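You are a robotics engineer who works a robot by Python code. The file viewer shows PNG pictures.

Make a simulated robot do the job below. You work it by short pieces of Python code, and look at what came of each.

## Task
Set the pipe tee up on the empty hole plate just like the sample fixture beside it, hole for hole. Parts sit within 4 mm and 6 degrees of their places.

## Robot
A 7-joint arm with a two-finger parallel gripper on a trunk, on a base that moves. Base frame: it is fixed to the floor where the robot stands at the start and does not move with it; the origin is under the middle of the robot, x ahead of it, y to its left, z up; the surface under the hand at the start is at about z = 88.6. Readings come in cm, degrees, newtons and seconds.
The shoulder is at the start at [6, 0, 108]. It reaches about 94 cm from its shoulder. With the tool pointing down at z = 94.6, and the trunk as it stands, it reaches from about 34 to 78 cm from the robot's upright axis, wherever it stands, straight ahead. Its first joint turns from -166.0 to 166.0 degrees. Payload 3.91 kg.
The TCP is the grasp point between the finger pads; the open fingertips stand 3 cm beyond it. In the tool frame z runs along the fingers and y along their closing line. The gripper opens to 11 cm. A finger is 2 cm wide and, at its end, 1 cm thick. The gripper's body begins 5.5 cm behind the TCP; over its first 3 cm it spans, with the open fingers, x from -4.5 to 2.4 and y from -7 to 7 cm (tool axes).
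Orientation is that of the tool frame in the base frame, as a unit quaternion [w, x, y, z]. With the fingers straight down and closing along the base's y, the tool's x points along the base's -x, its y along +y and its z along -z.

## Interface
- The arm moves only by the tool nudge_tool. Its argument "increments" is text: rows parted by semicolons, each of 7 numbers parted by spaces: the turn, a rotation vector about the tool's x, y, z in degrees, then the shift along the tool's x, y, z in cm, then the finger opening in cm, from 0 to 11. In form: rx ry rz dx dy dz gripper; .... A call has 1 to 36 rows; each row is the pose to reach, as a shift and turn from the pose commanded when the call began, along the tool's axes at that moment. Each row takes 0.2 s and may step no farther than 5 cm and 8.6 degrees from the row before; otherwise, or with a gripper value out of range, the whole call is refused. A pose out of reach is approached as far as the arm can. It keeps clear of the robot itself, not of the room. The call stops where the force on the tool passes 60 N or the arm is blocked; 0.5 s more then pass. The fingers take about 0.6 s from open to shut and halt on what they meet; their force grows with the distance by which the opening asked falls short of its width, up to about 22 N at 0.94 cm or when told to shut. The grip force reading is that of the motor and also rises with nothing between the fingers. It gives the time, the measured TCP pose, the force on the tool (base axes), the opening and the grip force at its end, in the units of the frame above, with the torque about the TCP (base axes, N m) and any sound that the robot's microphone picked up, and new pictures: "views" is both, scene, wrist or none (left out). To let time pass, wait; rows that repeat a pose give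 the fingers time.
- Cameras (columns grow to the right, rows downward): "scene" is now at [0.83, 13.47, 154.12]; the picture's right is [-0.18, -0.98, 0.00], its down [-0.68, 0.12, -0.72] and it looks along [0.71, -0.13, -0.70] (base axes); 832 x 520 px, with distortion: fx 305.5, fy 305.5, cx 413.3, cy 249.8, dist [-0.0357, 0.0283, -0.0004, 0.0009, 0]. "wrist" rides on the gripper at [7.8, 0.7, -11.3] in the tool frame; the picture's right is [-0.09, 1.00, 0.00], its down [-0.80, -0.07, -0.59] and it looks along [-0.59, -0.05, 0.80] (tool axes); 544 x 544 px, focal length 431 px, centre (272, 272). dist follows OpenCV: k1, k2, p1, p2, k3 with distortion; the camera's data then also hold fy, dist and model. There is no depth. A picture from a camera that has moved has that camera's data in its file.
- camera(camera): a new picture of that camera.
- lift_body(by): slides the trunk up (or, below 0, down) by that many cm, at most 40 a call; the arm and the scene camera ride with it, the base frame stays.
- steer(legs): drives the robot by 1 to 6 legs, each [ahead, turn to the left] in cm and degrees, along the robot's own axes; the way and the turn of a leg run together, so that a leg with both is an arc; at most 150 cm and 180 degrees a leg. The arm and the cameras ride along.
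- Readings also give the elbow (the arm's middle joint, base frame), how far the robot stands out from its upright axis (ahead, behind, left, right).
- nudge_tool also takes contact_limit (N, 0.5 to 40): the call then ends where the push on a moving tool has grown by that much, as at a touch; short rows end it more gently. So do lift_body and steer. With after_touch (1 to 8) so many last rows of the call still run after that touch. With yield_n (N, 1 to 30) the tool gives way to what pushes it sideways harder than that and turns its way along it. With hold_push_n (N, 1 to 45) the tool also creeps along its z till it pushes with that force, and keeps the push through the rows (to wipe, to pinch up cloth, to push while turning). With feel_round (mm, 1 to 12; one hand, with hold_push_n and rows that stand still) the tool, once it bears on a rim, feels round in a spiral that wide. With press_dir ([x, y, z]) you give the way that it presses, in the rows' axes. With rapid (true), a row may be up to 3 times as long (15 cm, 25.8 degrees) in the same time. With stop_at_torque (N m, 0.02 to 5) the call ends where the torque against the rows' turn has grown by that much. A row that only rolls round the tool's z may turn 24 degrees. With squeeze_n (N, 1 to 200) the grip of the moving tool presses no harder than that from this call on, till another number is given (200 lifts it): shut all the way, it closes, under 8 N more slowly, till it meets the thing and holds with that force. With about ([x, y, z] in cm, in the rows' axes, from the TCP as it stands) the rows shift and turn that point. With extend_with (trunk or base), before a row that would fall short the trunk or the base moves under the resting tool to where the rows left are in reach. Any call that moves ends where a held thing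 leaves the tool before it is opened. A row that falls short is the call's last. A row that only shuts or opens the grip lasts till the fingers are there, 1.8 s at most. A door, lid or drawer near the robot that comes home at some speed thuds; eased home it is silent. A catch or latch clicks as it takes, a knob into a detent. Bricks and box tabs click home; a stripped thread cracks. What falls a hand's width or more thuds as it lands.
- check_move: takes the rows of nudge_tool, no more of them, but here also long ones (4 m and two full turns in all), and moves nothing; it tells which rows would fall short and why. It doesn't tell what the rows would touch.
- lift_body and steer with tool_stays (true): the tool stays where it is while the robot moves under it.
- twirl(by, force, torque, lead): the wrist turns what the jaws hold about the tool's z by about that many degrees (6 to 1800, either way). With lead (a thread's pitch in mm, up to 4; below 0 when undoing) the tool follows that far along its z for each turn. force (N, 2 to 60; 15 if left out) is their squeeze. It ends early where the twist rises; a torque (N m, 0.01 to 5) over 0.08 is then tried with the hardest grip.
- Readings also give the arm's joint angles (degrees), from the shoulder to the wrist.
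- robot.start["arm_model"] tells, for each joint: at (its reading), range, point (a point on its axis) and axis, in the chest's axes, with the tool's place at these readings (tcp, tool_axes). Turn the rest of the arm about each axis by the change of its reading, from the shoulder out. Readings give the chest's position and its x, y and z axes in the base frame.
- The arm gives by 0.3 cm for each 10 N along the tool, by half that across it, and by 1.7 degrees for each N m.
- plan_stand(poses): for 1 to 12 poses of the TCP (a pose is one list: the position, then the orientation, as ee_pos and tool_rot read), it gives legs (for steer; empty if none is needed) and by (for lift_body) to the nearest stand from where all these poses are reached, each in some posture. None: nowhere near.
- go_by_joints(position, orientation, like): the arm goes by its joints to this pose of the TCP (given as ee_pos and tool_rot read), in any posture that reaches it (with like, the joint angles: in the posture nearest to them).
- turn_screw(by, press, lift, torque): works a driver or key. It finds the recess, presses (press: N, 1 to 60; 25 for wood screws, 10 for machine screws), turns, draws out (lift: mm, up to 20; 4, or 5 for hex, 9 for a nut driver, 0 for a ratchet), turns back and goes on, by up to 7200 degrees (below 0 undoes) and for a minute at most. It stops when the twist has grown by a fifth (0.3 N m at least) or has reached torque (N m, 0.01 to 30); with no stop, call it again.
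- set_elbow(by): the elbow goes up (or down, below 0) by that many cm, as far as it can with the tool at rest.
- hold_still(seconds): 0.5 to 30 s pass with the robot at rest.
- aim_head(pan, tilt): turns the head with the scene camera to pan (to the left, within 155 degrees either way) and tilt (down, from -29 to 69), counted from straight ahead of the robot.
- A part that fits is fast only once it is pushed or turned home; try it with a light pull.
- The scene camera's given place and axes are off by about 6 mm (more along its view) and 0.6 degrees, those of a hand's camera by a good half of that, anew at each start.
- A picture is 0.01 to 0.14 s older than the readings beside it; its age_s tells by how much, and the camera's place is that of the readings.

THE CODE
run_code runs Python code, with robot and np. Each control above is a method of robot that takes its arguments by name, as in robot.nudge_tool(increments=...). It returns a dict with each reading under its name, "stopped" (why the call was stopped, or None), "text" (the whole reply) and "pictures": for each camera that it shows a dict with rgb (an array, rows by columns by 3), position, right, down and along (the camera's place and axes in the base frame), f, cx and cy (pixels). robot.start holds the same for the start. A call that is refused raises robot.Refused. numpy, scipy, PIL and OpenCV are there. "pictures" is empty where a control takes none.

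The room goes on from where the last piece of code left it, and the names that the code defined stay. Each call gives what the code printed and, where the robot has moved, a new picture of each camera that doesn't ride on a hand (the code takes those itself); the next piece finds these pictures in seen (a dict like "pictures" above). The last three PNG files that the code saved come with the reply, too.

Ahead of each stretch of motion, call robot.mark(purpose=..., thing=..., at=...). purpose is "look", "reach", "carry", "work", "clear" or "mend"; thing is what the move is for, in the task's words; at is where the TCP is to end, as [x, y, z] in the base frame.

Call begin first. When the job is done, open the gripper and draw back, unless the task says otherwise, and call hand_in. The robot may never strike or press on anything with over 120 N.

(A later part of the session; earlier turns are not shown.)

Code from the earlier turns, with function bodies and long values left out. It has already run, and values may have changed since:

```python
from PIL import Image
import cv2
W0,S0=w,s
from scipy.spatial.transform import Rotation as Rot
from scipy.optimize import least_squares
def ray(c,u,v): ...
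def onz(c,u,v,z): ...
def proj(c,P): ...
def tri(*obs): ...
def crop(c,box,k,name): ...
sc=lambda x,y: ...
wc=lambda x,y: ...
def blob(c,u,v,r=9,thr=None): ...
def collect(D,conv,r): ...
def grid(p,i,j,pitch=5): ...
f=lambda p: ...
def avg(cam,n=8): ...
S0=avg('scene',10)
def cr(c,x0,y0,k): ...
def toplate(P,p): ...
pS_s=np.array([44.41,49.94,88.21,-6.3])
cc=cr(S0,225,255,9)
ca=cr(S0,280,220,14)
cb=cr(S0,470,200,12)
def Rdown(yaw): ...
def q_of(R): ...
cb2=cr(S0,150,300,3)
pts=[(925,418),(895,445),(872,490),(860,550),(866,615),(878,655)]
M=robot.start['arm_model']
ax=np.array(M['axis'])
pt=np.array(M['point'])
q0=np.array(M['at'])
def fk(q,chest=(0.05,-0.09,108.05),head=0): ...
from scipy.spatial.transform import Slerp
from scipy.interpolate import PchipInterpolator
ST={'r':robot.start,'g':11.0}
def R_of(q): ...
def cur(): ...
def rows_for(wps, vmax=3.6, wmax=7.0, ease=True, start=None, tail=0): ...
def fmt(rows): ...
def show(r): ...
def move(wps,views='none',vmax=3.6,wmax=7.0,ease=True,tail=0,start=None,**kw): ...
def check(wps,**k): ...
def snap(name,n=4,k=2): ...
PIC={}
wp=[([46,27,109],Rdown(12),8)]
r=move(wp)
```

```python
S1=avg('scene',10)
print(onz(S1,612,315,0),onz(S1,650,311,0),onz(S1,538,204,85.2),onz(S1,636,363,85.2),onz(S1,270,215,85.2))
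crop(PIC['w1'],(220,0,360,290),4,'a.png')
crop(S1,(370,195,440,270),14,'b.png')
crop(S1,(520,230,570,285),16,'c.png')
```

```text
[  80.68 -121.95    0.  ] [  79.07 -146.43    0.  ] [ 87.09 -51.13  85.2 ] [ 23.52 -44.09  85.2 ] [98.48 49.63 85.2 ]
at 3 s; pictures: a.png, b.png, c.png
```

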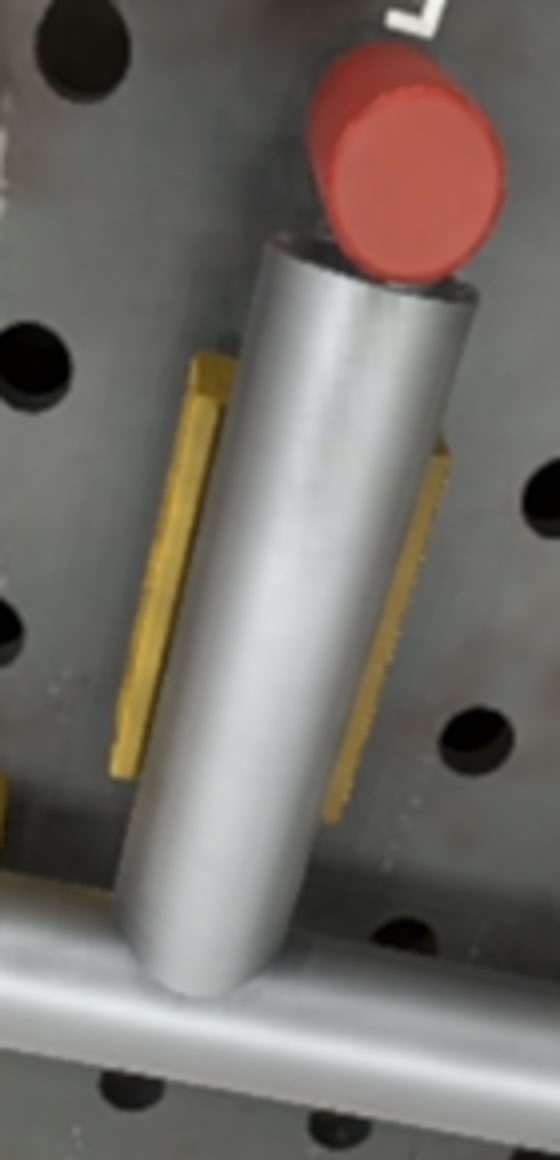

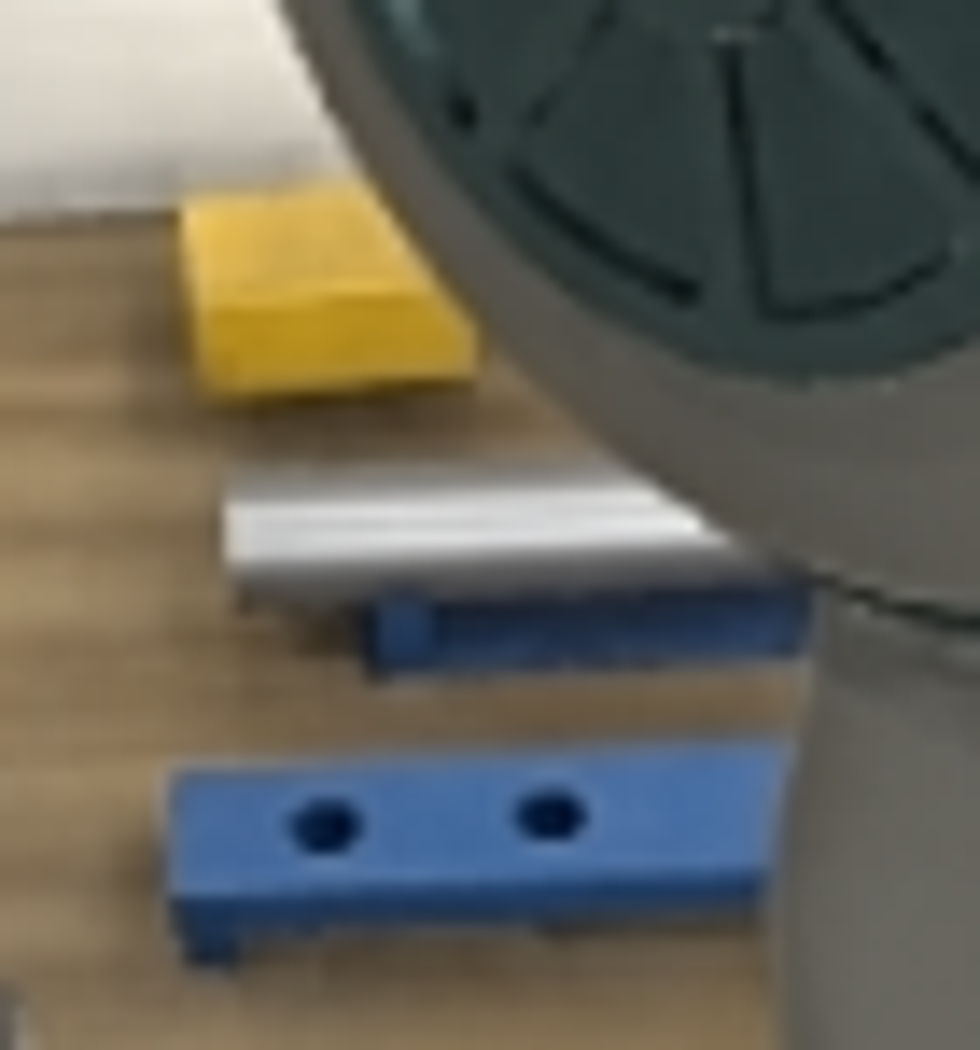

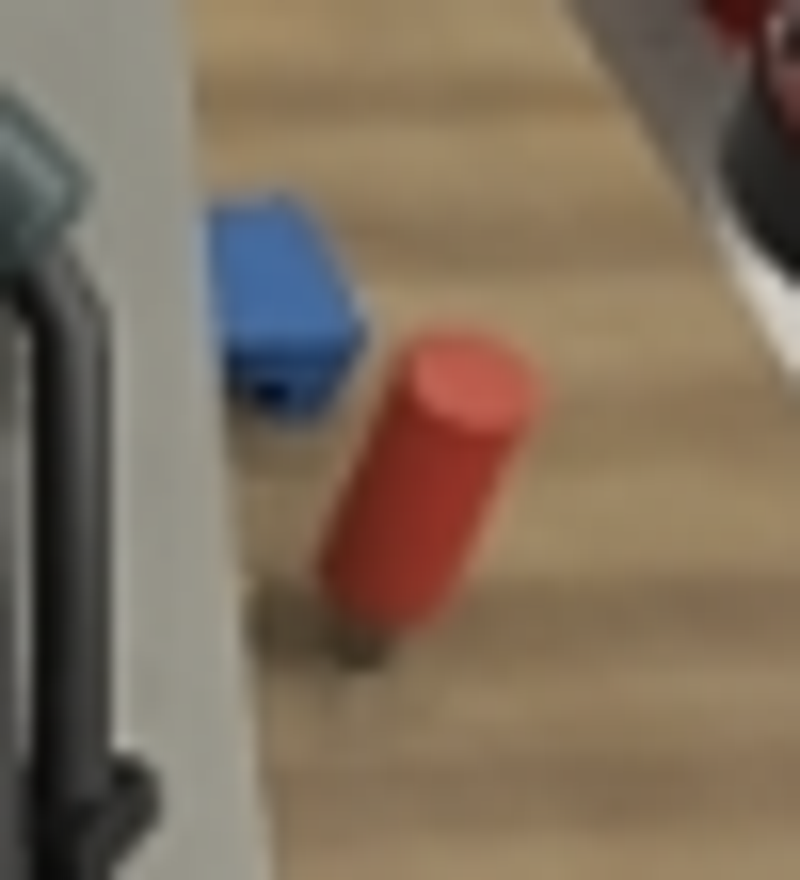

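```python
from scipy.ndimage import map_coordinates
def camM(c): return np.array([c['right'],c['down'],c['along']]).T
Rtc=W0['R'].inv().as_matrix()@camM(W0)
Rtc=Rot.from_matrix(np.mean([PIC[k]['R'].inv().as_matrix()@camM(PIC[k]) for k in PIC],0))
HE=np.zeros(6)
def cal(c,he=None):
    he=HE if he is None else he
    Rc=Rot.from_matrix(camM(c)); Rt=Rc*Rtc.inv()
    Mx=(Rc*Rot.from_rotvec(np.radians(he[3:6]))).as_matrix()
    d=dict(c); d['position']=np.array(c['position'])+Rt.apply(he[:3]); d['right'],d['down'],d['along']=Mx.T
    d['Rt']=Rt
    return d
def samp(c,P,ch=None):
    g=c['rgb'].astype(float); g=g.mean(2) if ch is None else ch(g)
    uv=proj(c,P.reshape(-1,3)); return map_coordinates(g,[uv[:,1],uv[:,0]],order=1,mode='nearest').reshape(P.shape[:-1])
def findhole(c,P,r0=0.72):
    uv=proj(c,P)[0]
    H,Wd=c['rgb'].shape[:2]
    if not(8<uv[0]<Wd-8 and 8<uv[1]<H-8): return None
    C=np.array(P,float)
    gx=np.arange(-1.3,1.31,.1); X,Y=np.meshgrid(gx,gx); G=samp(c,C+np.stack([X,Y,0*X],-1))
    m=G<0.45*np.percentile(G,80)
    if not 40<m.sum()<260: return None
    C=C+[X[m].mean(),Y[m].mean(),0]
    for it in range(2):
        th=np.linspace(0,2*np.pi,48,endpoint=False); rr=np.arange(0.35,1.15,0.02)
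        D=np.stack([np.cos(th),np.sin(th),0*th],1)
        G=samp(c,C+D[:,None,:]*rr[None,:,None])
        E=[]
        for k in range(48):
            out=G[k,-8:].mean(); 
            i=np.where(G[k]<0.8*out)[0]
            if len(i)==0: continue
            i=i.max(); inn=G[k,max(i-9,0)]; t=(out+inn)/2
            if inn>0.75*out: continue
            j=np.where(G[k,:i+2]<t)[0].max()
            if j+1>=len(rr): continue
            E.append(C+D[k]*(rr[j]+0.02*(t-G[k,j])/(G[k,j+1]-G[k,j]+1e-9)))
        if len(E)<36: return None
        E=np.array(E)
        s=least_squares(lambda p:np.hypot(E[:,0]-p[0],E[:,1]-p[1])-p[2],[C[0],C[1],r0],loss='soft_l1',f_scale=0.02)
        C=np.array([s.x[0],s.x[1],C[2]])
    if np.percentile(abs(s.fun),85)>0.04 or abs(s.x[2]-r0)>0.09: return None
    return proj(c,C)[0],s.x[2]
PL={'E':np.array([35.59,8.33,88.16,-6.55]),'S':np.array([44.3,49.11,88.1,-6.55])}
OBS={}
def detect(name):
    c=cal(PIC[name]); o=[]
    for k in PL:
        for i in range(5):
            for j in range(7):
                h=findhole(c,grid(PL[k],[i],[j])[0])
                if h is not None: o.append((k,i,j,h[0][0],h[0][1],h[1]))
    OBS[name]=o; print(name,len(o),'holes r',np.mean([x[5] for x in o]) if o else None)
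def bundle(names=None):
    global HE
    names=names or [n for n in OBS if len(OBS[n])>=2]
    def f(x):
        he=x[:6]; pl={'E':np.r_[x[6:8],x[8],x[9]],'S':np.r_[x[10:12],x[8],x[12]]}; res=[]
        for a,n in enumerate(names):
            e=x[13+6*a:19+6*a]; c=cal(PIC[n],he+e)
            for k in 'ES':
                o=np.array([q[1:5] for q in OBS[n] if q[0]==k])
                if len(o): res+=list(((proj(c,grid(pl[k],o[:,0],o[:,1]))-o[:,2:])/0.25).ravel())
            res+=list(e/np.array([.03,.03,.03,.05,.05,.05]))
        return np.r_[res,he/np.array([.3,.3,.3,.35,.35,.35])]
    x0=np.r_[HE,PL['E'],PL['S'][[0,1,3]],np.zeros(6*len(names))]
    s=least_squares(f,x0,loss='soft_l1'); x=s.x
    HE=x[:6].copy(); PL['E']=x[6:10].copy(); PL['S']=np.r_[x[10:12],x[8],x[12]]
    sd=np.sqrt(np.diag(np.linalg.inv(s.jac.T@s.jac)))
    print('HE',HE,'sd',sd[:6]);print('E',PL['E'],sd[6:10],'S',PL['S'],'rms',np.std(s.fun))
    for a,n in enumerate(names): PIC[n]['e']=x[13+6*a:19+6*a]
    print('per-view',np.abs(x[13:].reshape(-1,6)).max(0))
detect('w0');detect('w1');bundle()
def ortho(c,p,z,i0,i1,j0,j1,k,name=None):
    # top view in plate coords at height z above p; up = +i, right = +j
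    I,J=np.meshgrid(np.arange(i1,i0,-1/k),np.arange(j0,j1,1/k),indexing='ij')
    P=grid(p,I.ravel(),J.ravel(),1)+[0,0,z]; uv=proj(c,P).astype(np.float32).reshape(I.shape+(2,))
    im=cv2.remap(c['rgb'],uv[...,0],uv[...,1],cv2.INTER_CUBIC)
    if name: Image.fromarray(im).save(name)
    return im
c=cal(PIC['w1']); cw=cr(c,220,0,4); w2=cr(c,0,0,2)
for n,p,zs in [('pin top c',(418,183),[5,5.2,5.5]),('pin top l',(331,178),[5.2]),('pin top r',(504,185),[5.2]),('end L',(268,240),[3,3.5,4]),('end R',(479,297),[3,3.5,4]),('end top',(392,295),[4.5,5,5.5]),('horn',(195,995),[4.5,5]),('Vtop nl',(192,392),[2.5,3]),('Vtop nl2',(222,397),[2.5,3]),('Vtop fl',(110,775),[2.5,3]),('Vtop fr',(340,823),[2.5,3]),('Vtop nr',(451,456),[2.5,3])]:
    print(n,[toplate(onz(*cw(*p),PL['S'][2]+z),PL['S']) for z in zs])
```

```text
w0 32 holes r 0.7452549060112897
w1 14 holes r 0.7548654951061755
HE [-0.05  0.03 -0.   -0.04  0.13  0.27] sd [0.25 0.28 0.3  0.11 0.15 0.16]
E [35.72  8.53 88.16 -6.74] [0.25 0.29 0.3  0.2 ] S [44.54 49.28 88.16 -6.72] rms 0.30868619302326267
per-view [0.   0.   0.02 0.01 0.04 0.01]
pin top c [array([ 0.01, 19.9 ,  5.  ]), array([-0.02, 19.92,  5.2 ]), array([-0.06, 19.97,  5.5 ])]
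pin top l [array([ 0.2 , 21.13,  5.2 ])]
pin top r [array([-0.27, 18.74,  5.2 ])]
end L [array([ 1.54, 21.63,  3.  ]), array([ 1.46, 21.67,  3.5 ]), array([ 1.37, 21.7 ,  4.  ])]
end R [array([ 1.57, 18.2 ,  3.  ]), array([ 1.48, 18.3 ,  3.5 ]), array([ 1.4 , 18.39,  4.  ])]
end top [array([ 1.59, 19.75,  4.5 ]), array([ 1.5 , 19.83,  5.  ]), array([ 1.41, 19.9 ,  5.5 ])]
horn [array([14.4, 19.8,  4.5]), array([14.07, 19.87,  5.  ])]
Vtop nl [array([ 4.12, 22.24,  2.5 ]), array([ 4.  , 22.27,  3.  ])]
Vtop nl2 [array([ 4.09, 21.74,  2.5 ]), array([ 3.96, 21.78,  3.  ])]
Vtop fl [array([11.22, 22.2 ,  2.5 ]), array([10.97, 22.22,  3.  ])]
Vtop fr [array([11.19, 17.7 ,  2.5 ]), array([10.95, 17.8 ,  3.  ])]
Vtop nr [array([ 4.12, 17.77,  2.5 ]), array([ 4.  , 17.87,  3.  ])]
at 3 s; pictures: none, as the robot has not moved
```

```python
robot.mark(purpose='reach',thing='V-block behind the sample',at=[56.4,20.8,109])
r=robot.steer(legs=[[7.5,-6.7]]); ST['r']=r; print(r['text'])
S2=avg('scene',8)
snap('w2'); detect('w2'); bundle()
```

```text
clock: 4.0
ee_pos: [56.33, 21.0, 108.95]
tool_rot: [-0.001, -0.047, 0.999, -0.001]
force: [0.1, 0.3, -0.5]
moment: [0.03, -0.02, -0.01]
grip_width: 8.03
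finger_force: 0.1
joint angles: [-15.9, 19.8, 22.6, 99.7, -8.6, 62.3, 29.5]
elbow: [29.19, 3.09, 142.65]
trunk travel left (down, up): [-52.5, 8.5]
robot x, y, heading: [7.42, -0.42, -6.6]
stands out: [51.8, 25.8, 32.9, 25.8]
chest position: [7.52, -0.41, 107.96]
chest axes: [[0.9934, -0.1147, -0.0006], [0.1147, 0.9934, 0.0], [0.0006, -0.0001, 1.0]]
head pan, tilt: [-10.3, 44.1]
w2 10 holes r 0.7580888914034704
HE [-0.06  0.19 -0.01 -0.04  0.2   0.17] sd [0.25 0.32 0.3  0.09 0.12 0.13]
E [35.7   8.68 88.19 -6.61] [0.25 0.31 0.3  0.17] S [44.42 49.44 88.19 -6.58] rms 0.39255606942399085
per-view [0.06 0.   0.04 0.03 0.08 0.02]
at 4 s; pictures: scene, w2.png
```

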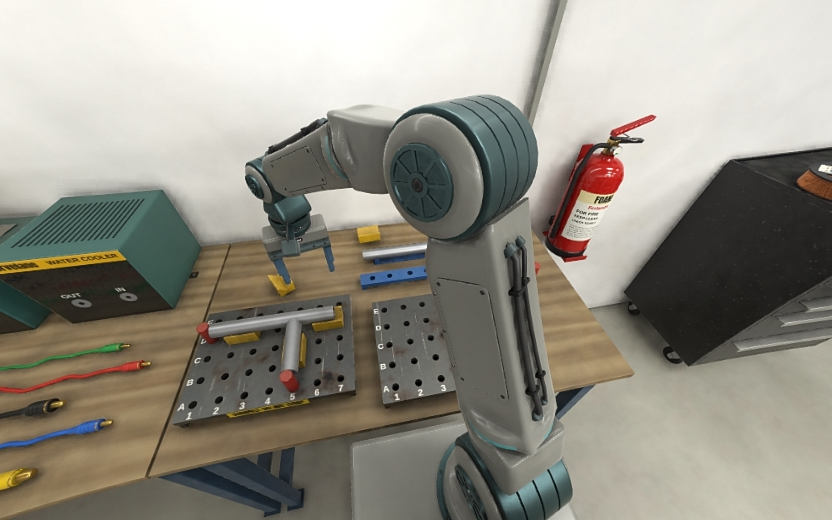

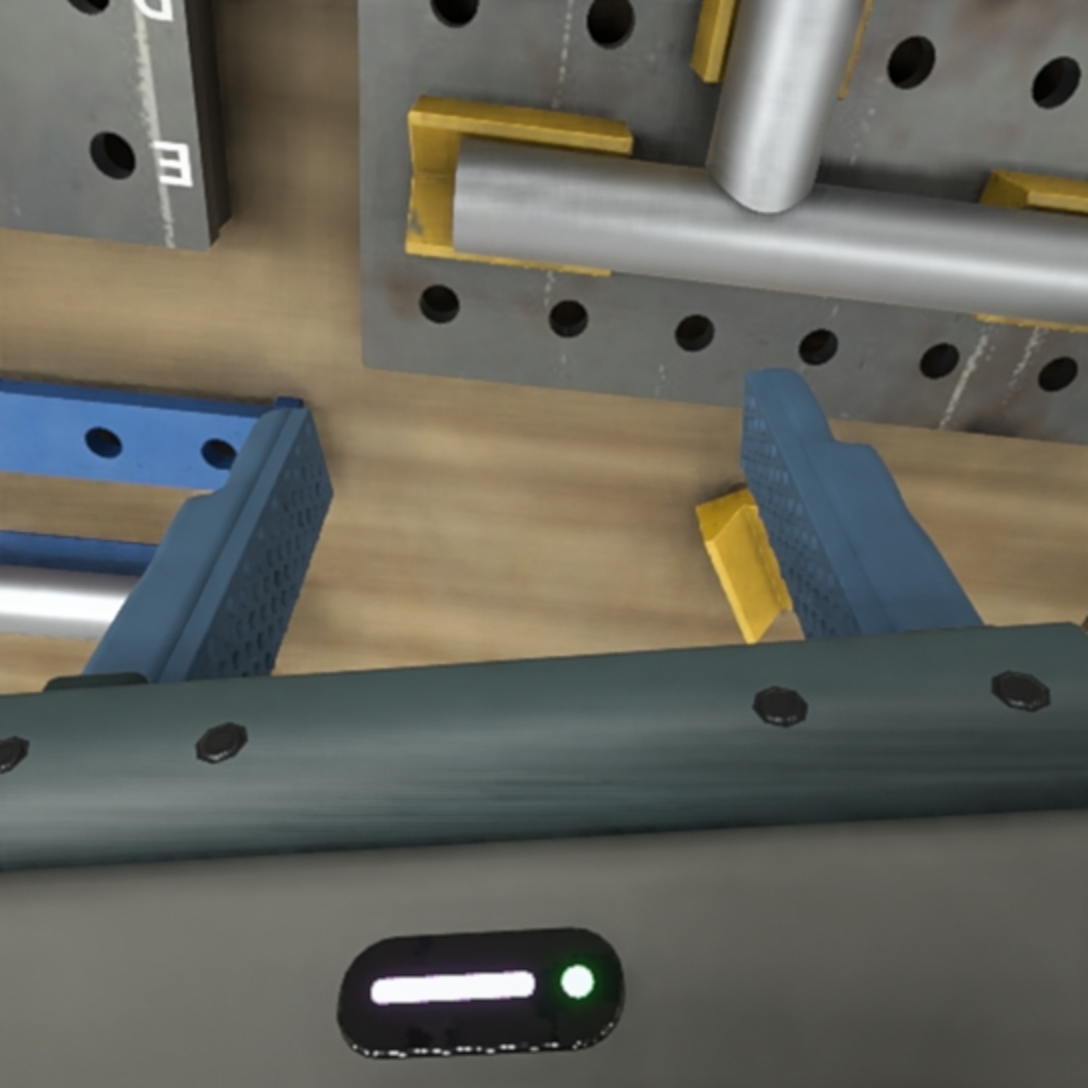

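```python
wp=[([71.5,31.6,99],Rdown(24.5),7)]
check(wp)
robot.mark(purpose='reach',thing='V-block behind the sample',at=[71.5,31.6,99])
r=move(wp)
snap('w3')
c=cal(PIC['w2']); w2=cr(c,0,0,2)
for p in [(462,140),(453,250),(457,195)]: print([toplate(onz(*w2(*p),PL['S'][2]+z),PL['S']) for z in (3.64,5.3)])
print([toplate(onz(*w2(768,212),PL['S'][2]+z),PL['S']) for z in (5,5.3)])
c=cal(PIC['w1']); w2=cr(c,0,0,2)
for p in [(983,575),(978,560)]: print([toplate(onz(*w2(*p),PL['S'][2]+z),PL['S']) for z in (4.8,5.3)])
```

```text
every row is in reach
{'stopped': None, 'clock': 6.0, 'ee_pos': [71.57, 31.52, 99.17], 'force': [-0.3, -0.6, 0.7], 'moment': [-0.01, -0.01, 0.04], 'grip_width': 7.04, 'finger_force': 0.0, 'joint angles': [-25.7, 54.1, 22.1, 57.6, -18.6, 71.3, 14.2], 'chest position': [7.46, -0.35, 108.07]} rpy [ 0.14  0.09 24.49]
[array([13.26, 29.28,  3.64]), array([12.92, 29.18,  5.3 ])]
[array([16.63, 29.36,  3.64]), array([16.09, 29.26,  5.3 ])]
[array([14.89, 29.34,  3.64]), array([14.45, 29.23,  5.3 ])]
[array([13.91, 19.8 ,  5.  ]), array([13.83, 19.89,  5.3 ])]
[array([13.74,  1.44,  4.8 ]), array([13.43,  1.85,  5.3 ])]
[array([13.09,  2.04,  4.8 ]), array([12.79,  2.43,  5.3 ])]
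at 6 s; pictures: scene, w3.png
```

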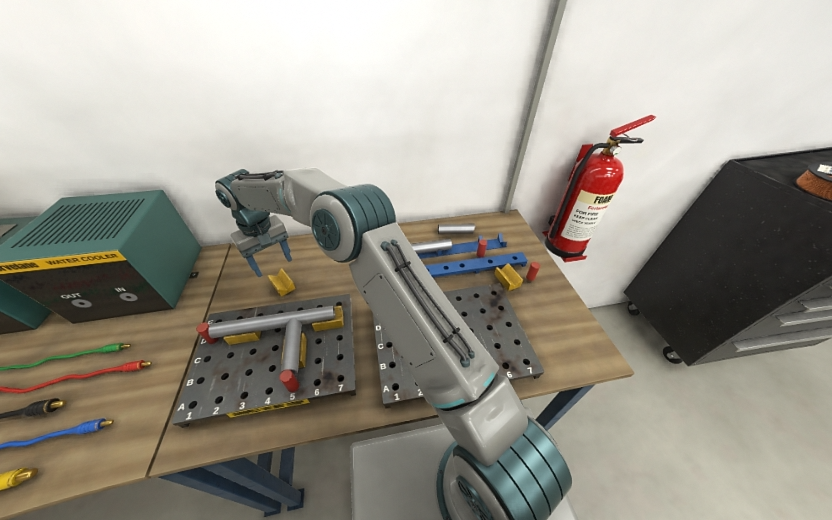

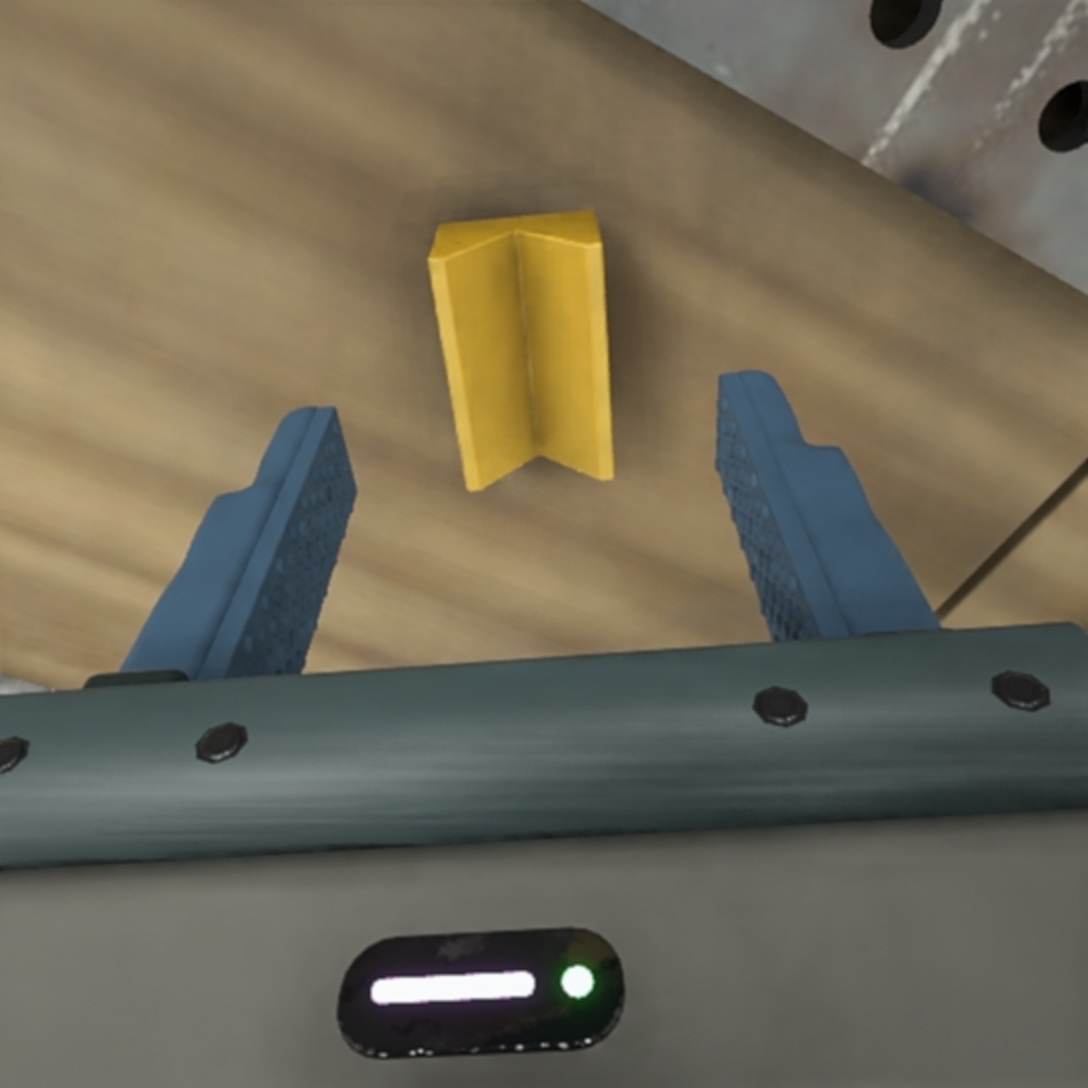

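```python
c=cal(PIC['w3'])
def vmodel(L=7,Wd=4.4,H=3.0,ap=1.2):
    # block frame: x along (away from camera), y to the left in the world (right in picture), z up from its underside
    return {'ntl':(-L/2,-Wd/2,H),'ntr':(-L/2,Wd/2,H),'ftl':(L/2,-Wd/2,H),'ftr':(L/2,Wd/2,H),'nbl':(-L/2,-Wd/2,0),'nbr':(-L/2,Wd/2,0),'na':(-L/2,0,ap),'fa':(L/2,0,ap),'fbl':(L/2,-Wd/2,0),'fbr':(L/2,Wd/2,0)}
def fitV(c,pts,x0,k=2,free=False,tilt=False):
    uv=(np.array(list(pts.values()))+.5)/k-.5
    def f(x):
        m=vmodel(7,*x[6:9]) if free else vmodel(7,*VD)
        R=Rot.from_euler('xyz',[x[4],x[5],x[3]],degrees=True)
        P=R.apply([m[n] for n in pts])+x[:3]
        return np.r_[(proj(c,P)-uv).ravel(),x[4:6]*(0.02 if tilt else 20),(x[6:9]-VD)*.1]
    s=least_squares(f,np.r_[x0,0,0,VD]); print(s.x,'res',s.fun[:2*len(pts)]); return s.x
VD=np.array([4.4,3.0,1.2])
pts={'ntl':(429,259),'ntr':(603,243),'ftl':(470,491),'ftr':(613,479),'nbl':(439,225),'nbr':(594,211),'na':(517,231),'fa':(540,456)}
x=fitV(c,pts,[72,32,87,24],free=True); x=fitV(c,pts,[72,32,87,24],free=True,tilt=True)
for y in (-3.52,3.52):
    for xx in (1,-1): print(y,xx,proj(c,c['tcp']+c['Rt'].apply([xx,y,3]))*2+.5)
crop(c,(130,80,400,280),5,'a.png')
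S3=avg('scene',10); crop(S3,(420,215,550,300),10,'b.png'); crop(S3,(255,255,310,305),16,'c.png')
```

```text
[74.13 32.18 85.71 24.51 -0.    0.    4.36  2.87  1.18] res [ 0.22  0.05 -0.74  0.01 -0.62 -0.1   0.21  0.1   0.37  0.2   0.64 -0.21
 -0.32 -0.1   0.31  0.05]
[74.09 32.14 85.83 24.36 -0.71  0.43  4.34  2.82  1.15] res [ 0.6   0.16 -0.37  0.01 -0.47  0.04  0.16 -0.07 -0.04  0.19  0.37 -0.3
 -0.34 -0.14  0.04  0.09]
-3.52 1 [[339.52 394.27]]
-3.52 -1 [[363.1  486.51]]
3.52 1 [[728.78 361.35]]
3.52 -1 [[724.9  457.93]]
at 6 s; pictures: a.png, b.png, c.png
```

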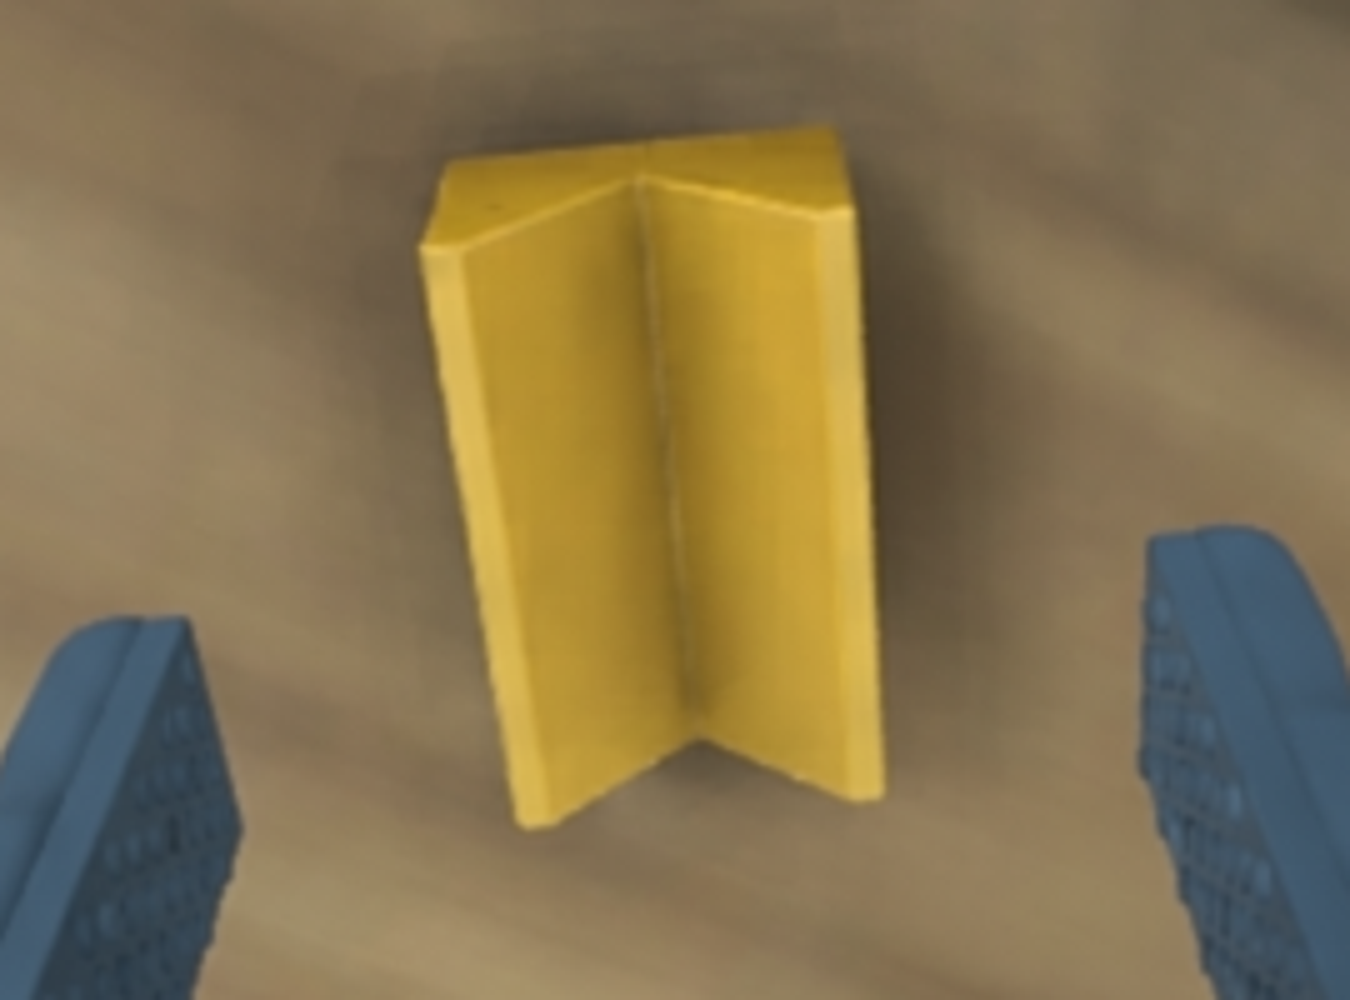

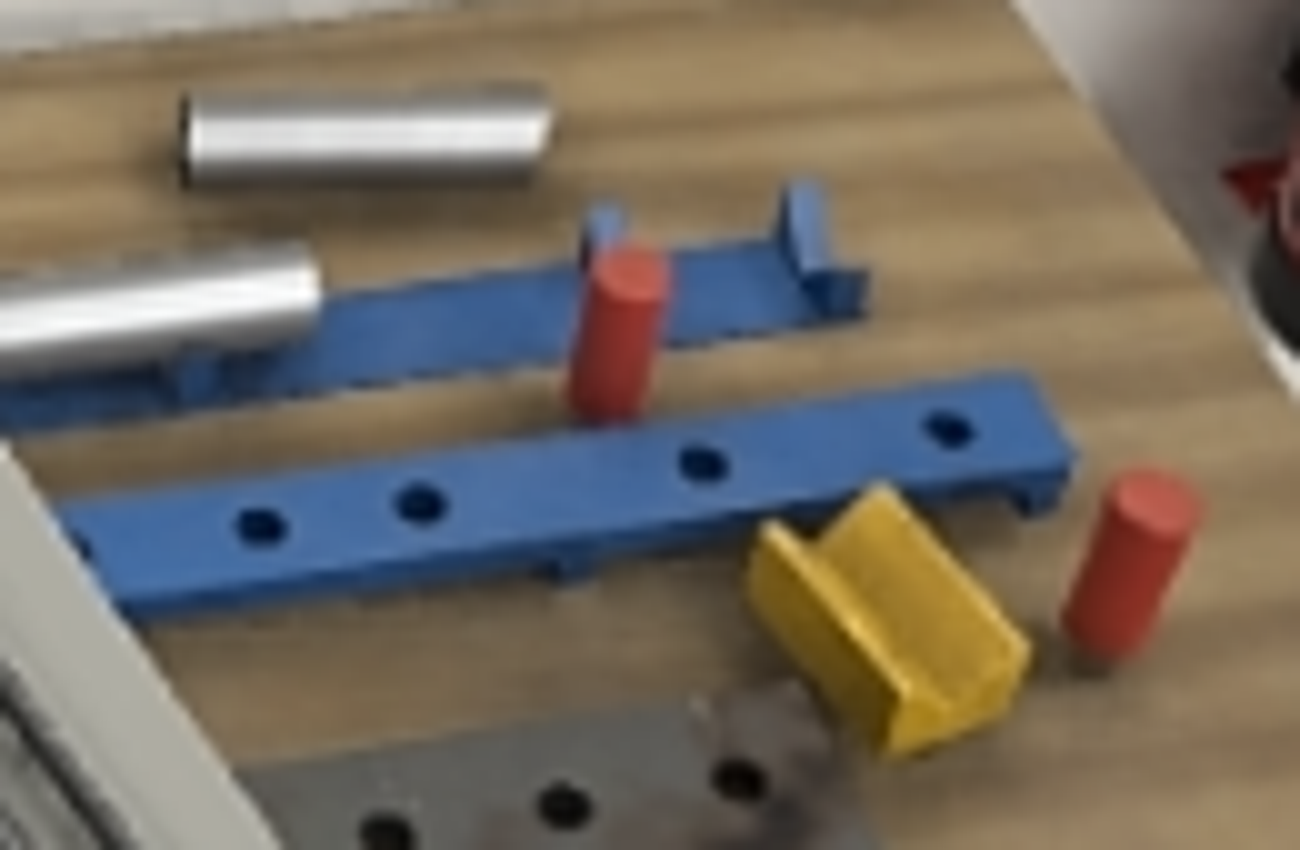

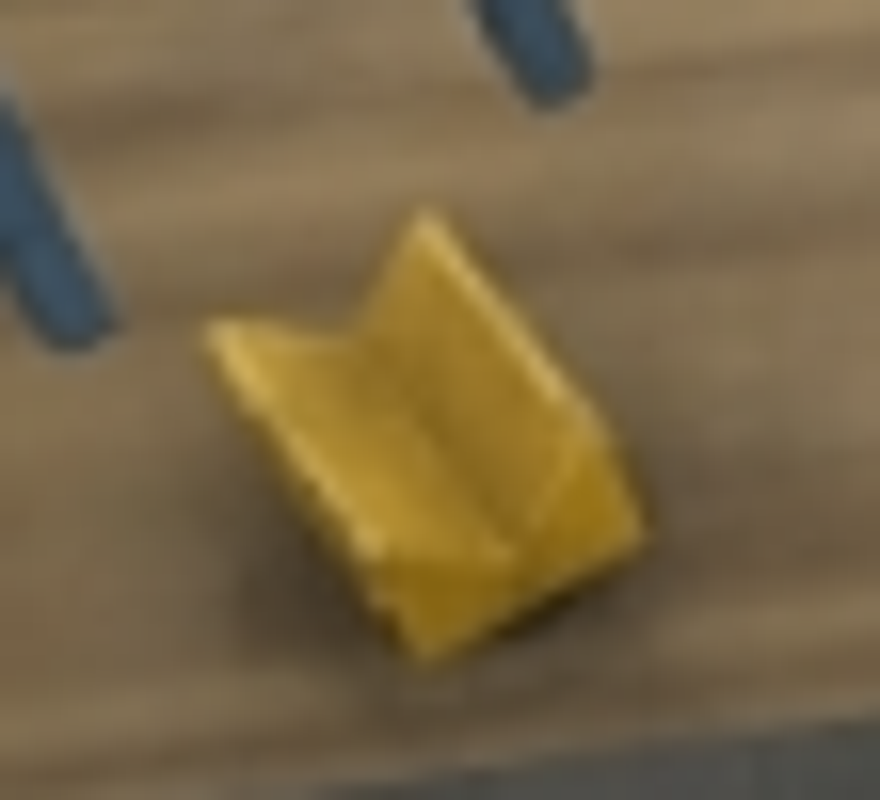

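```python
G=np.array([74.0,32.28,89.35]); RG=Rdown(24.5)
robot.mark(purpose='reach',thing='V-block behind the sample',at=list(G))
r=move([(G+[-.15,-.05,4.2],RG,6.6),(G,RG,6.2)],vmax=2.2)
snap('w4'); c=cal(PIC['w4'])
def drawV(c,x,name,k=2,extra=[]):
    im=cv2.resize(c['rgb'],None,fx=k,fy=k,interpolation=cv2.INTER_CUBIC)
    m=vmodel(7,*VD); R=Rot.from_euler('xyz',[x[4],x[5],x[3]],degrees=True)
    for P in list(R.apply(list(m.values()))+x[:3])+list(extra):
        u=(proj(c,P)[0]+.5)*k-.5; cv2.circle(im,(int(round(u[0])),int(round(u[1]))),3,(255,0,255),-1)
    Image.fromarray(im).save(name)
VD=np.array([4.36,2.87,1.18])
drawV(c,[74.13,32.18,85.71,24.51,0,0],'w4.png')
```

```text
{'stopped': None, 'clock': 8.0, 'ee_pos': [73.83, 32.27, 89.26], 'force': [-0.4, 0.0, 0.9], 'moment': [-0.01, 0.04, 0.0], 'grip_width': 6.25, 'finger_force': 0.0, 'joint angles': [-27.4, 65.1, 19.9, 51.5, -20.0, 65.9, 13.4], 'chest position': [7.48, -0.36, 108.06]} rpy [-0.16 -0.2  24.49]
at 8 s; pictures: scene, w4.png
```

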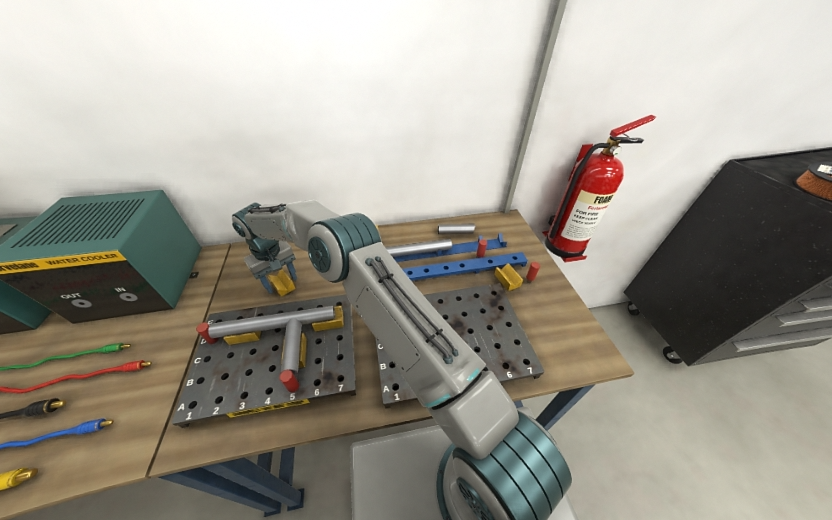

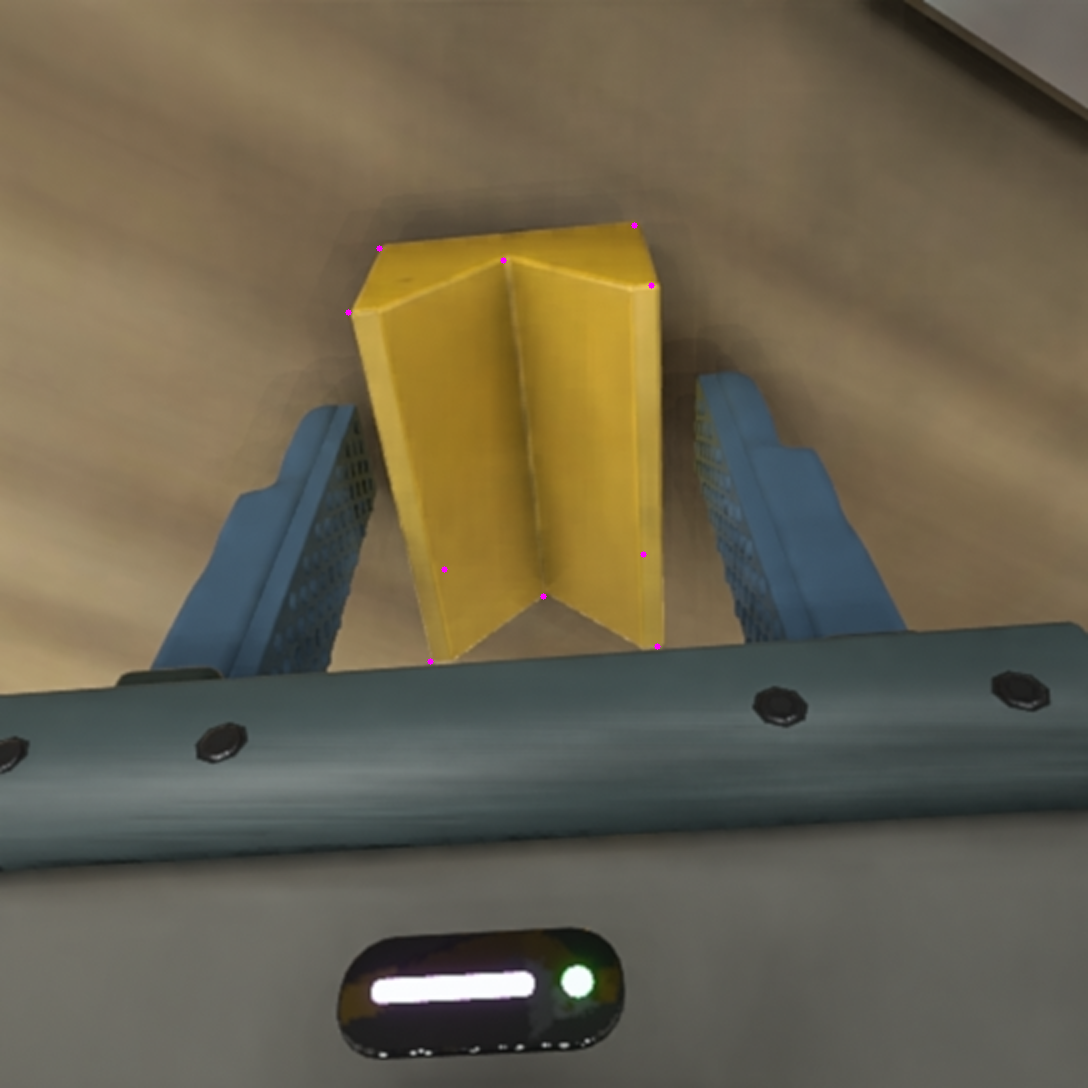

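```python
def grip(g,n=1,**kw):
    r=robot.nudge_tool(increments='; '.join(['0 0 0 0 0 0 %.2f'%g]*n),views='none',**kw); ST['r']=r; ST['g']=g; show(r); return r
def EP(i,j,z=0,k='E'): return grid(PL[k],[i],[j],1)[0]+[0,0,z]
r=grip(0)
snap('w5')
if 4.0<r['grip_width']<4.6:
    P,R=cur(); T=EP(15,7.5,0); T[2]=96.3; RT=Rdown(PL['E'][3]+90)
    wp=[(P+[0,0,4],R,0),(P+[-4,-5,10.5],Rdown(34),0),([55,6.5,100.5],Rdown(72),0),(T,RT,0)]
    check(wp)
    robot.mark(purpose='carry',thing='V-block to holes D2-D3',at=list(T))
    r=move(wp)
    snap('w6')
```

```text
{'stopped': None, 'clock': 8.9, 'ee_pos': [73.84, 32.28, 89.27], 'force': [-0.2, -0.4, 0.9], 'moment': [0.01, -0.04, -0.01], 'grip_width': 4.39, 'finger_force': 21.6, 'joint angles': [-27.5, 65.1, 19.8, 51.4, -20.0, 66.0, 13.4], 'chest position': [7.47, -0.36, 108.06]} rpy [-0.27 -0.18 24.49]
every row is in reach
{'stopped': None, 'clock': 12.5, 'ee_pos': [49.7, -0.34, 96.5], 'force': [0.0, -0.5, -1.5], 'moment': [-0.02, 0.02, -0.02], 'grip_width': 4.39, 'finger_force': 21.8, 'joint angles': [25.1, 18.5, 37.0, 130.4, -18.9, 36.4, -63.9], 'chest position': [7.35, -0.36, 107.93]} rpy [ 0.15  0.17 83.35]
at 12 s; pictures: scene, w5.png, w6.png
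```

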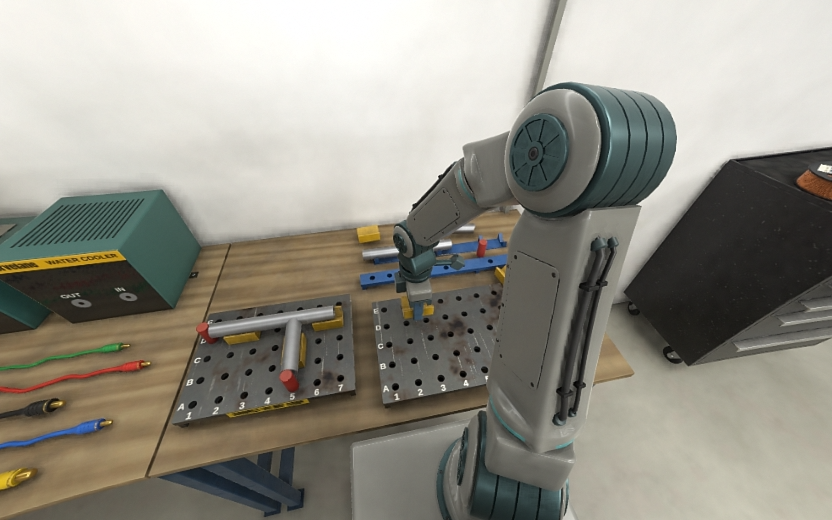

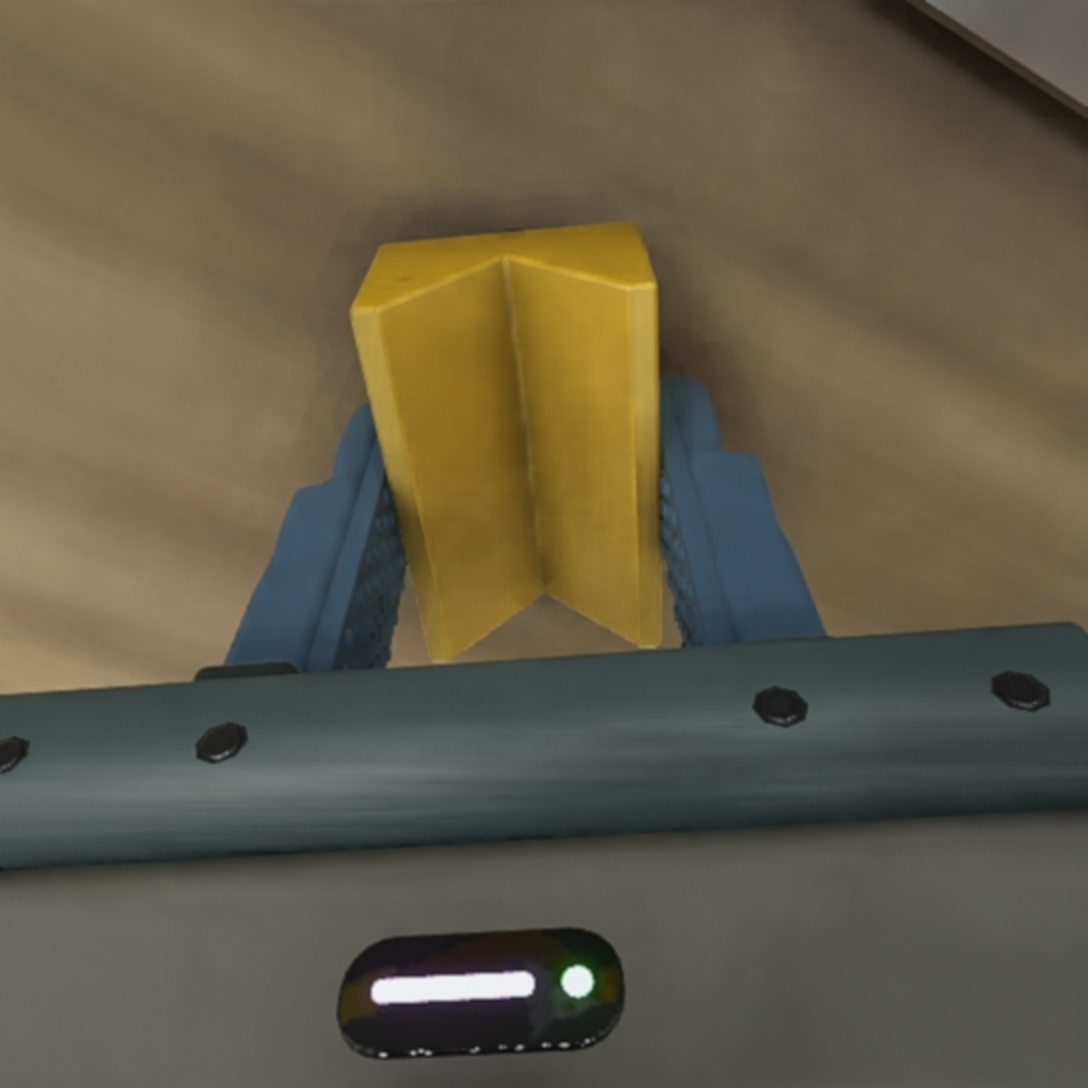

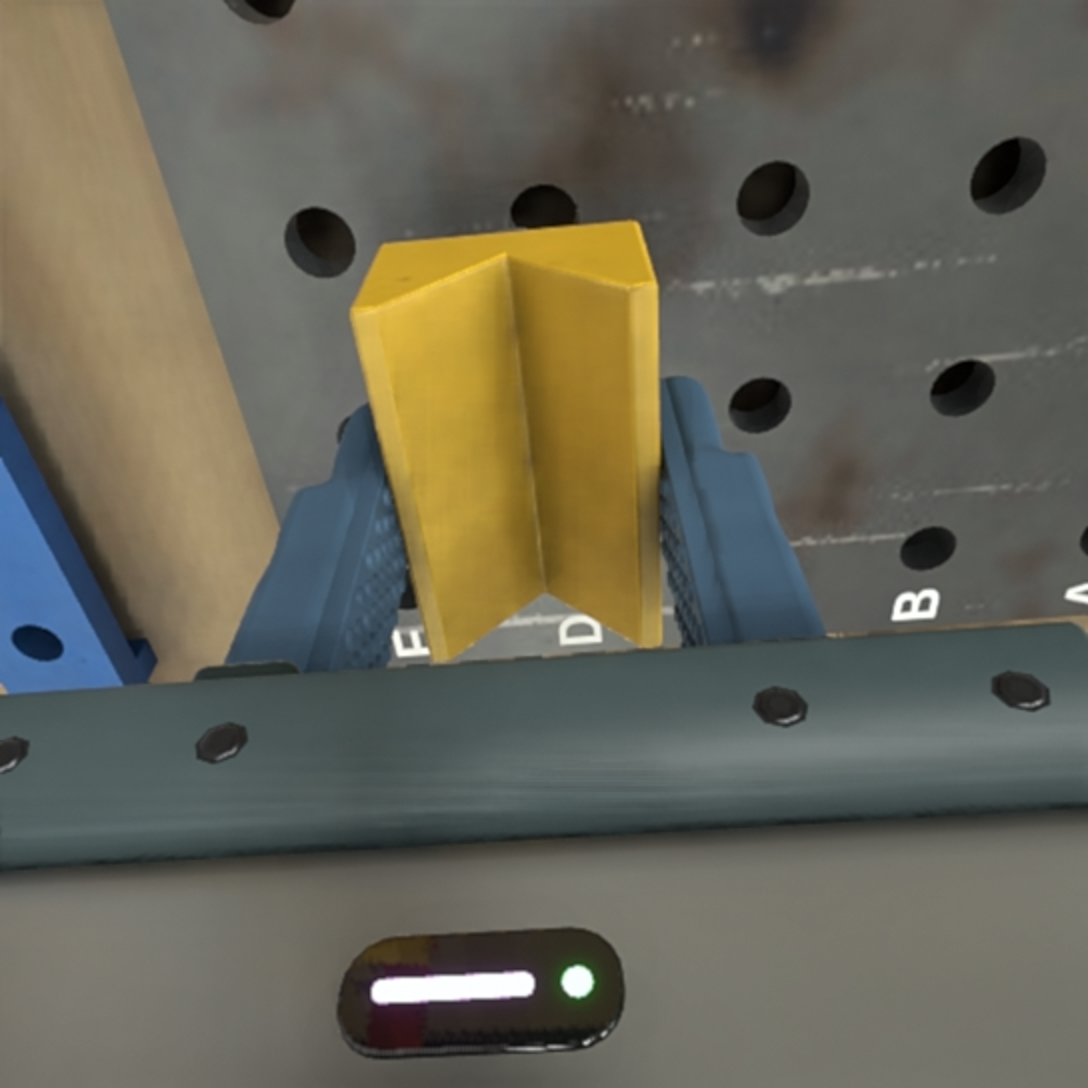

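```python
def vedges(Wd,H,ap,wi,L=7):
    a,b=-L/2,L/2; w=Wd/2
    return {'nb':((a,-w,0),(a,w,0)),'nvl':((a,-w,0),(a,-w,H)),'nvr':((a,w,0),(a,w,H)),'tl':((a,-w,H),(b,-w,H)),'tr':((a,w,H),(b,w,H)),
     'fl':((b,-wi,H),(b,0,ap)),'fr':((b,wi,H),(b,0,ap)),'nl':((a,-wi,H),(a,0,ap)),'nr':((a,wi,H),(a,0,ap))}
VE=np.array([4.4,2.9,1.18,1.74])
def edgefit(c,x0,free=False,use=None,name=None,tiltw=0.05,srch=(4,2.5,2)):
    im=cv2.GaussianBlur(c['rgb'].astype(np.float32),(0,0),0.6)
    x=np.r_[x0[:6],VE]
    def ends(x):
        R=Rot.from_euler('xyz',[x[4],x[5],x[3]],degrees=True)
        return {k:proj(c,R.apply(v)+x[:3]) for k,v in vedges(*x[6:10]).items() if use is None or k in use}
    for sr in srch:
        E={}
        for k,(p,q) in ends(x).items():
            d=q-p; Ln=np.linalg.norm(d); nrm=np.array([-d[1],d[0]])/Ln; out=[]
            for t in np.linspace(.12,.88,max(int(Ln/5),4)):
                ss=np.arange(-sr,sr+.01,.1); Q=p+d*t+ss[:,None]*nrm
                V=np.stack([map_coordinates(im[...,ch],[Q[:,1],Q[:,0]],order=3,prefilter=False,mode='nearest') for ch in range(3)],1)
                g=np.linalg.norm(np.gradient(V,axis=0),axis=1); i=g.argmax()
                if 2<i<len(ss)-3 and g[i]>.35: out.append(Q[i])
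            if out: E[k]=np.array(out)
        def f(x):
            e=ends(x); res=[]
            for k,Q in E.items():
                p,q=e[k]; d=(q-p)/np.linalg.norm(q-p); res+=list(((Q-p)@[-d[1],d[0]])*(0.4 if k in('nl','nr') else 1))
            return np.r_[res,(x[4:6]-x0[4:6])*tiltw,(x[6:10]-VE)*([200,1,1,1] if free else 200)]
        s=least_squares(f,x,loss='soft_l1',f_scale=.3); x=s.x
    print('edgefit',x,'rms',round(float(np.std(s.fun)),2),{k:len(v) for k,v in E.items()})
    if name:
        o=cv2.resize(c['rgb'],None,fx=2,fy=2,interpolation=cv2.INTER_CUBIC)
        for k,(p,q) in ends(x).items(): cv2.line(o,tuple(np.round(p*2+.5).astype(int)),tuple(np.round(q*2+.5).astype(int)),(255,0,255),1)
        Image.fromarray(o).save(name)
    return x
detect('w6'); bundle()
c=cal(PIC['w6'],HE+PIC['w6']['e'])
pts={'ntl':(351,311),'ntr':(658,283),'ftl':(433,663),'ftr':(662,647),'nbl':(382,244),'nbr':(638,221),'na':(506,254),'fa':(546,593)}
x=fitV(c,pts,[49.7,-.4,93,83],tilt=True)
x=edgefit(c,x,free=True,name='a.png')
print('in plate',toplate(x[:3],PL['E']),x[3]-PL['E'][3]-90,'in tool',c['Rt'].inv().apply(x[:3]-c['tcp']))
S4=avg('scene',10); crop(S4,(385,280,455,335),14,'b.png')
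```

```text
w6 6 holes r 0.7680503707429099
HE [ 0.26  0.26 -0.01 -0.02  0.2   0.2 ] sd [0.05 0.06 0.3  0.08 0.1  0.1 ]
E [35.36  8.74 88.19 -6.6 ] [0.04 0.06 0.3  0.12] S [44.09 49.5  88.19 -6.59] rms 0.41755249404026634
per-view [0.05 0.02 0.04 0.03 0.12 0.05]
[49.88 -0.71 92.9  83.31  0.3   0.68  4.36  2.87  1.18] res [-0.24 -0.41  0.08 -0.11 -0.01 -0.93 -0.03 -0.68 -0.82  0.19  0.63 -0.33
  0.32  1.1   0.09  1.23]
edgefit [49.9  -0.68 92.66 83.37  0.33  1.4   4.4   3.02  1.26  1.8 ] rms 0.47 {'nb': 25, 'nvl': 7, 'nvr': 6, 'tl': 35, 'tr': 31, 'fl': 11, 'fr': 10, 'nl': 2, 'nr': 10}
in plate [15.52  7.69  4.47] -0.02943554417959149 in tool [ 0.31 -0.25  3.84]
at 12 s; pictures: a.png, b.png
```

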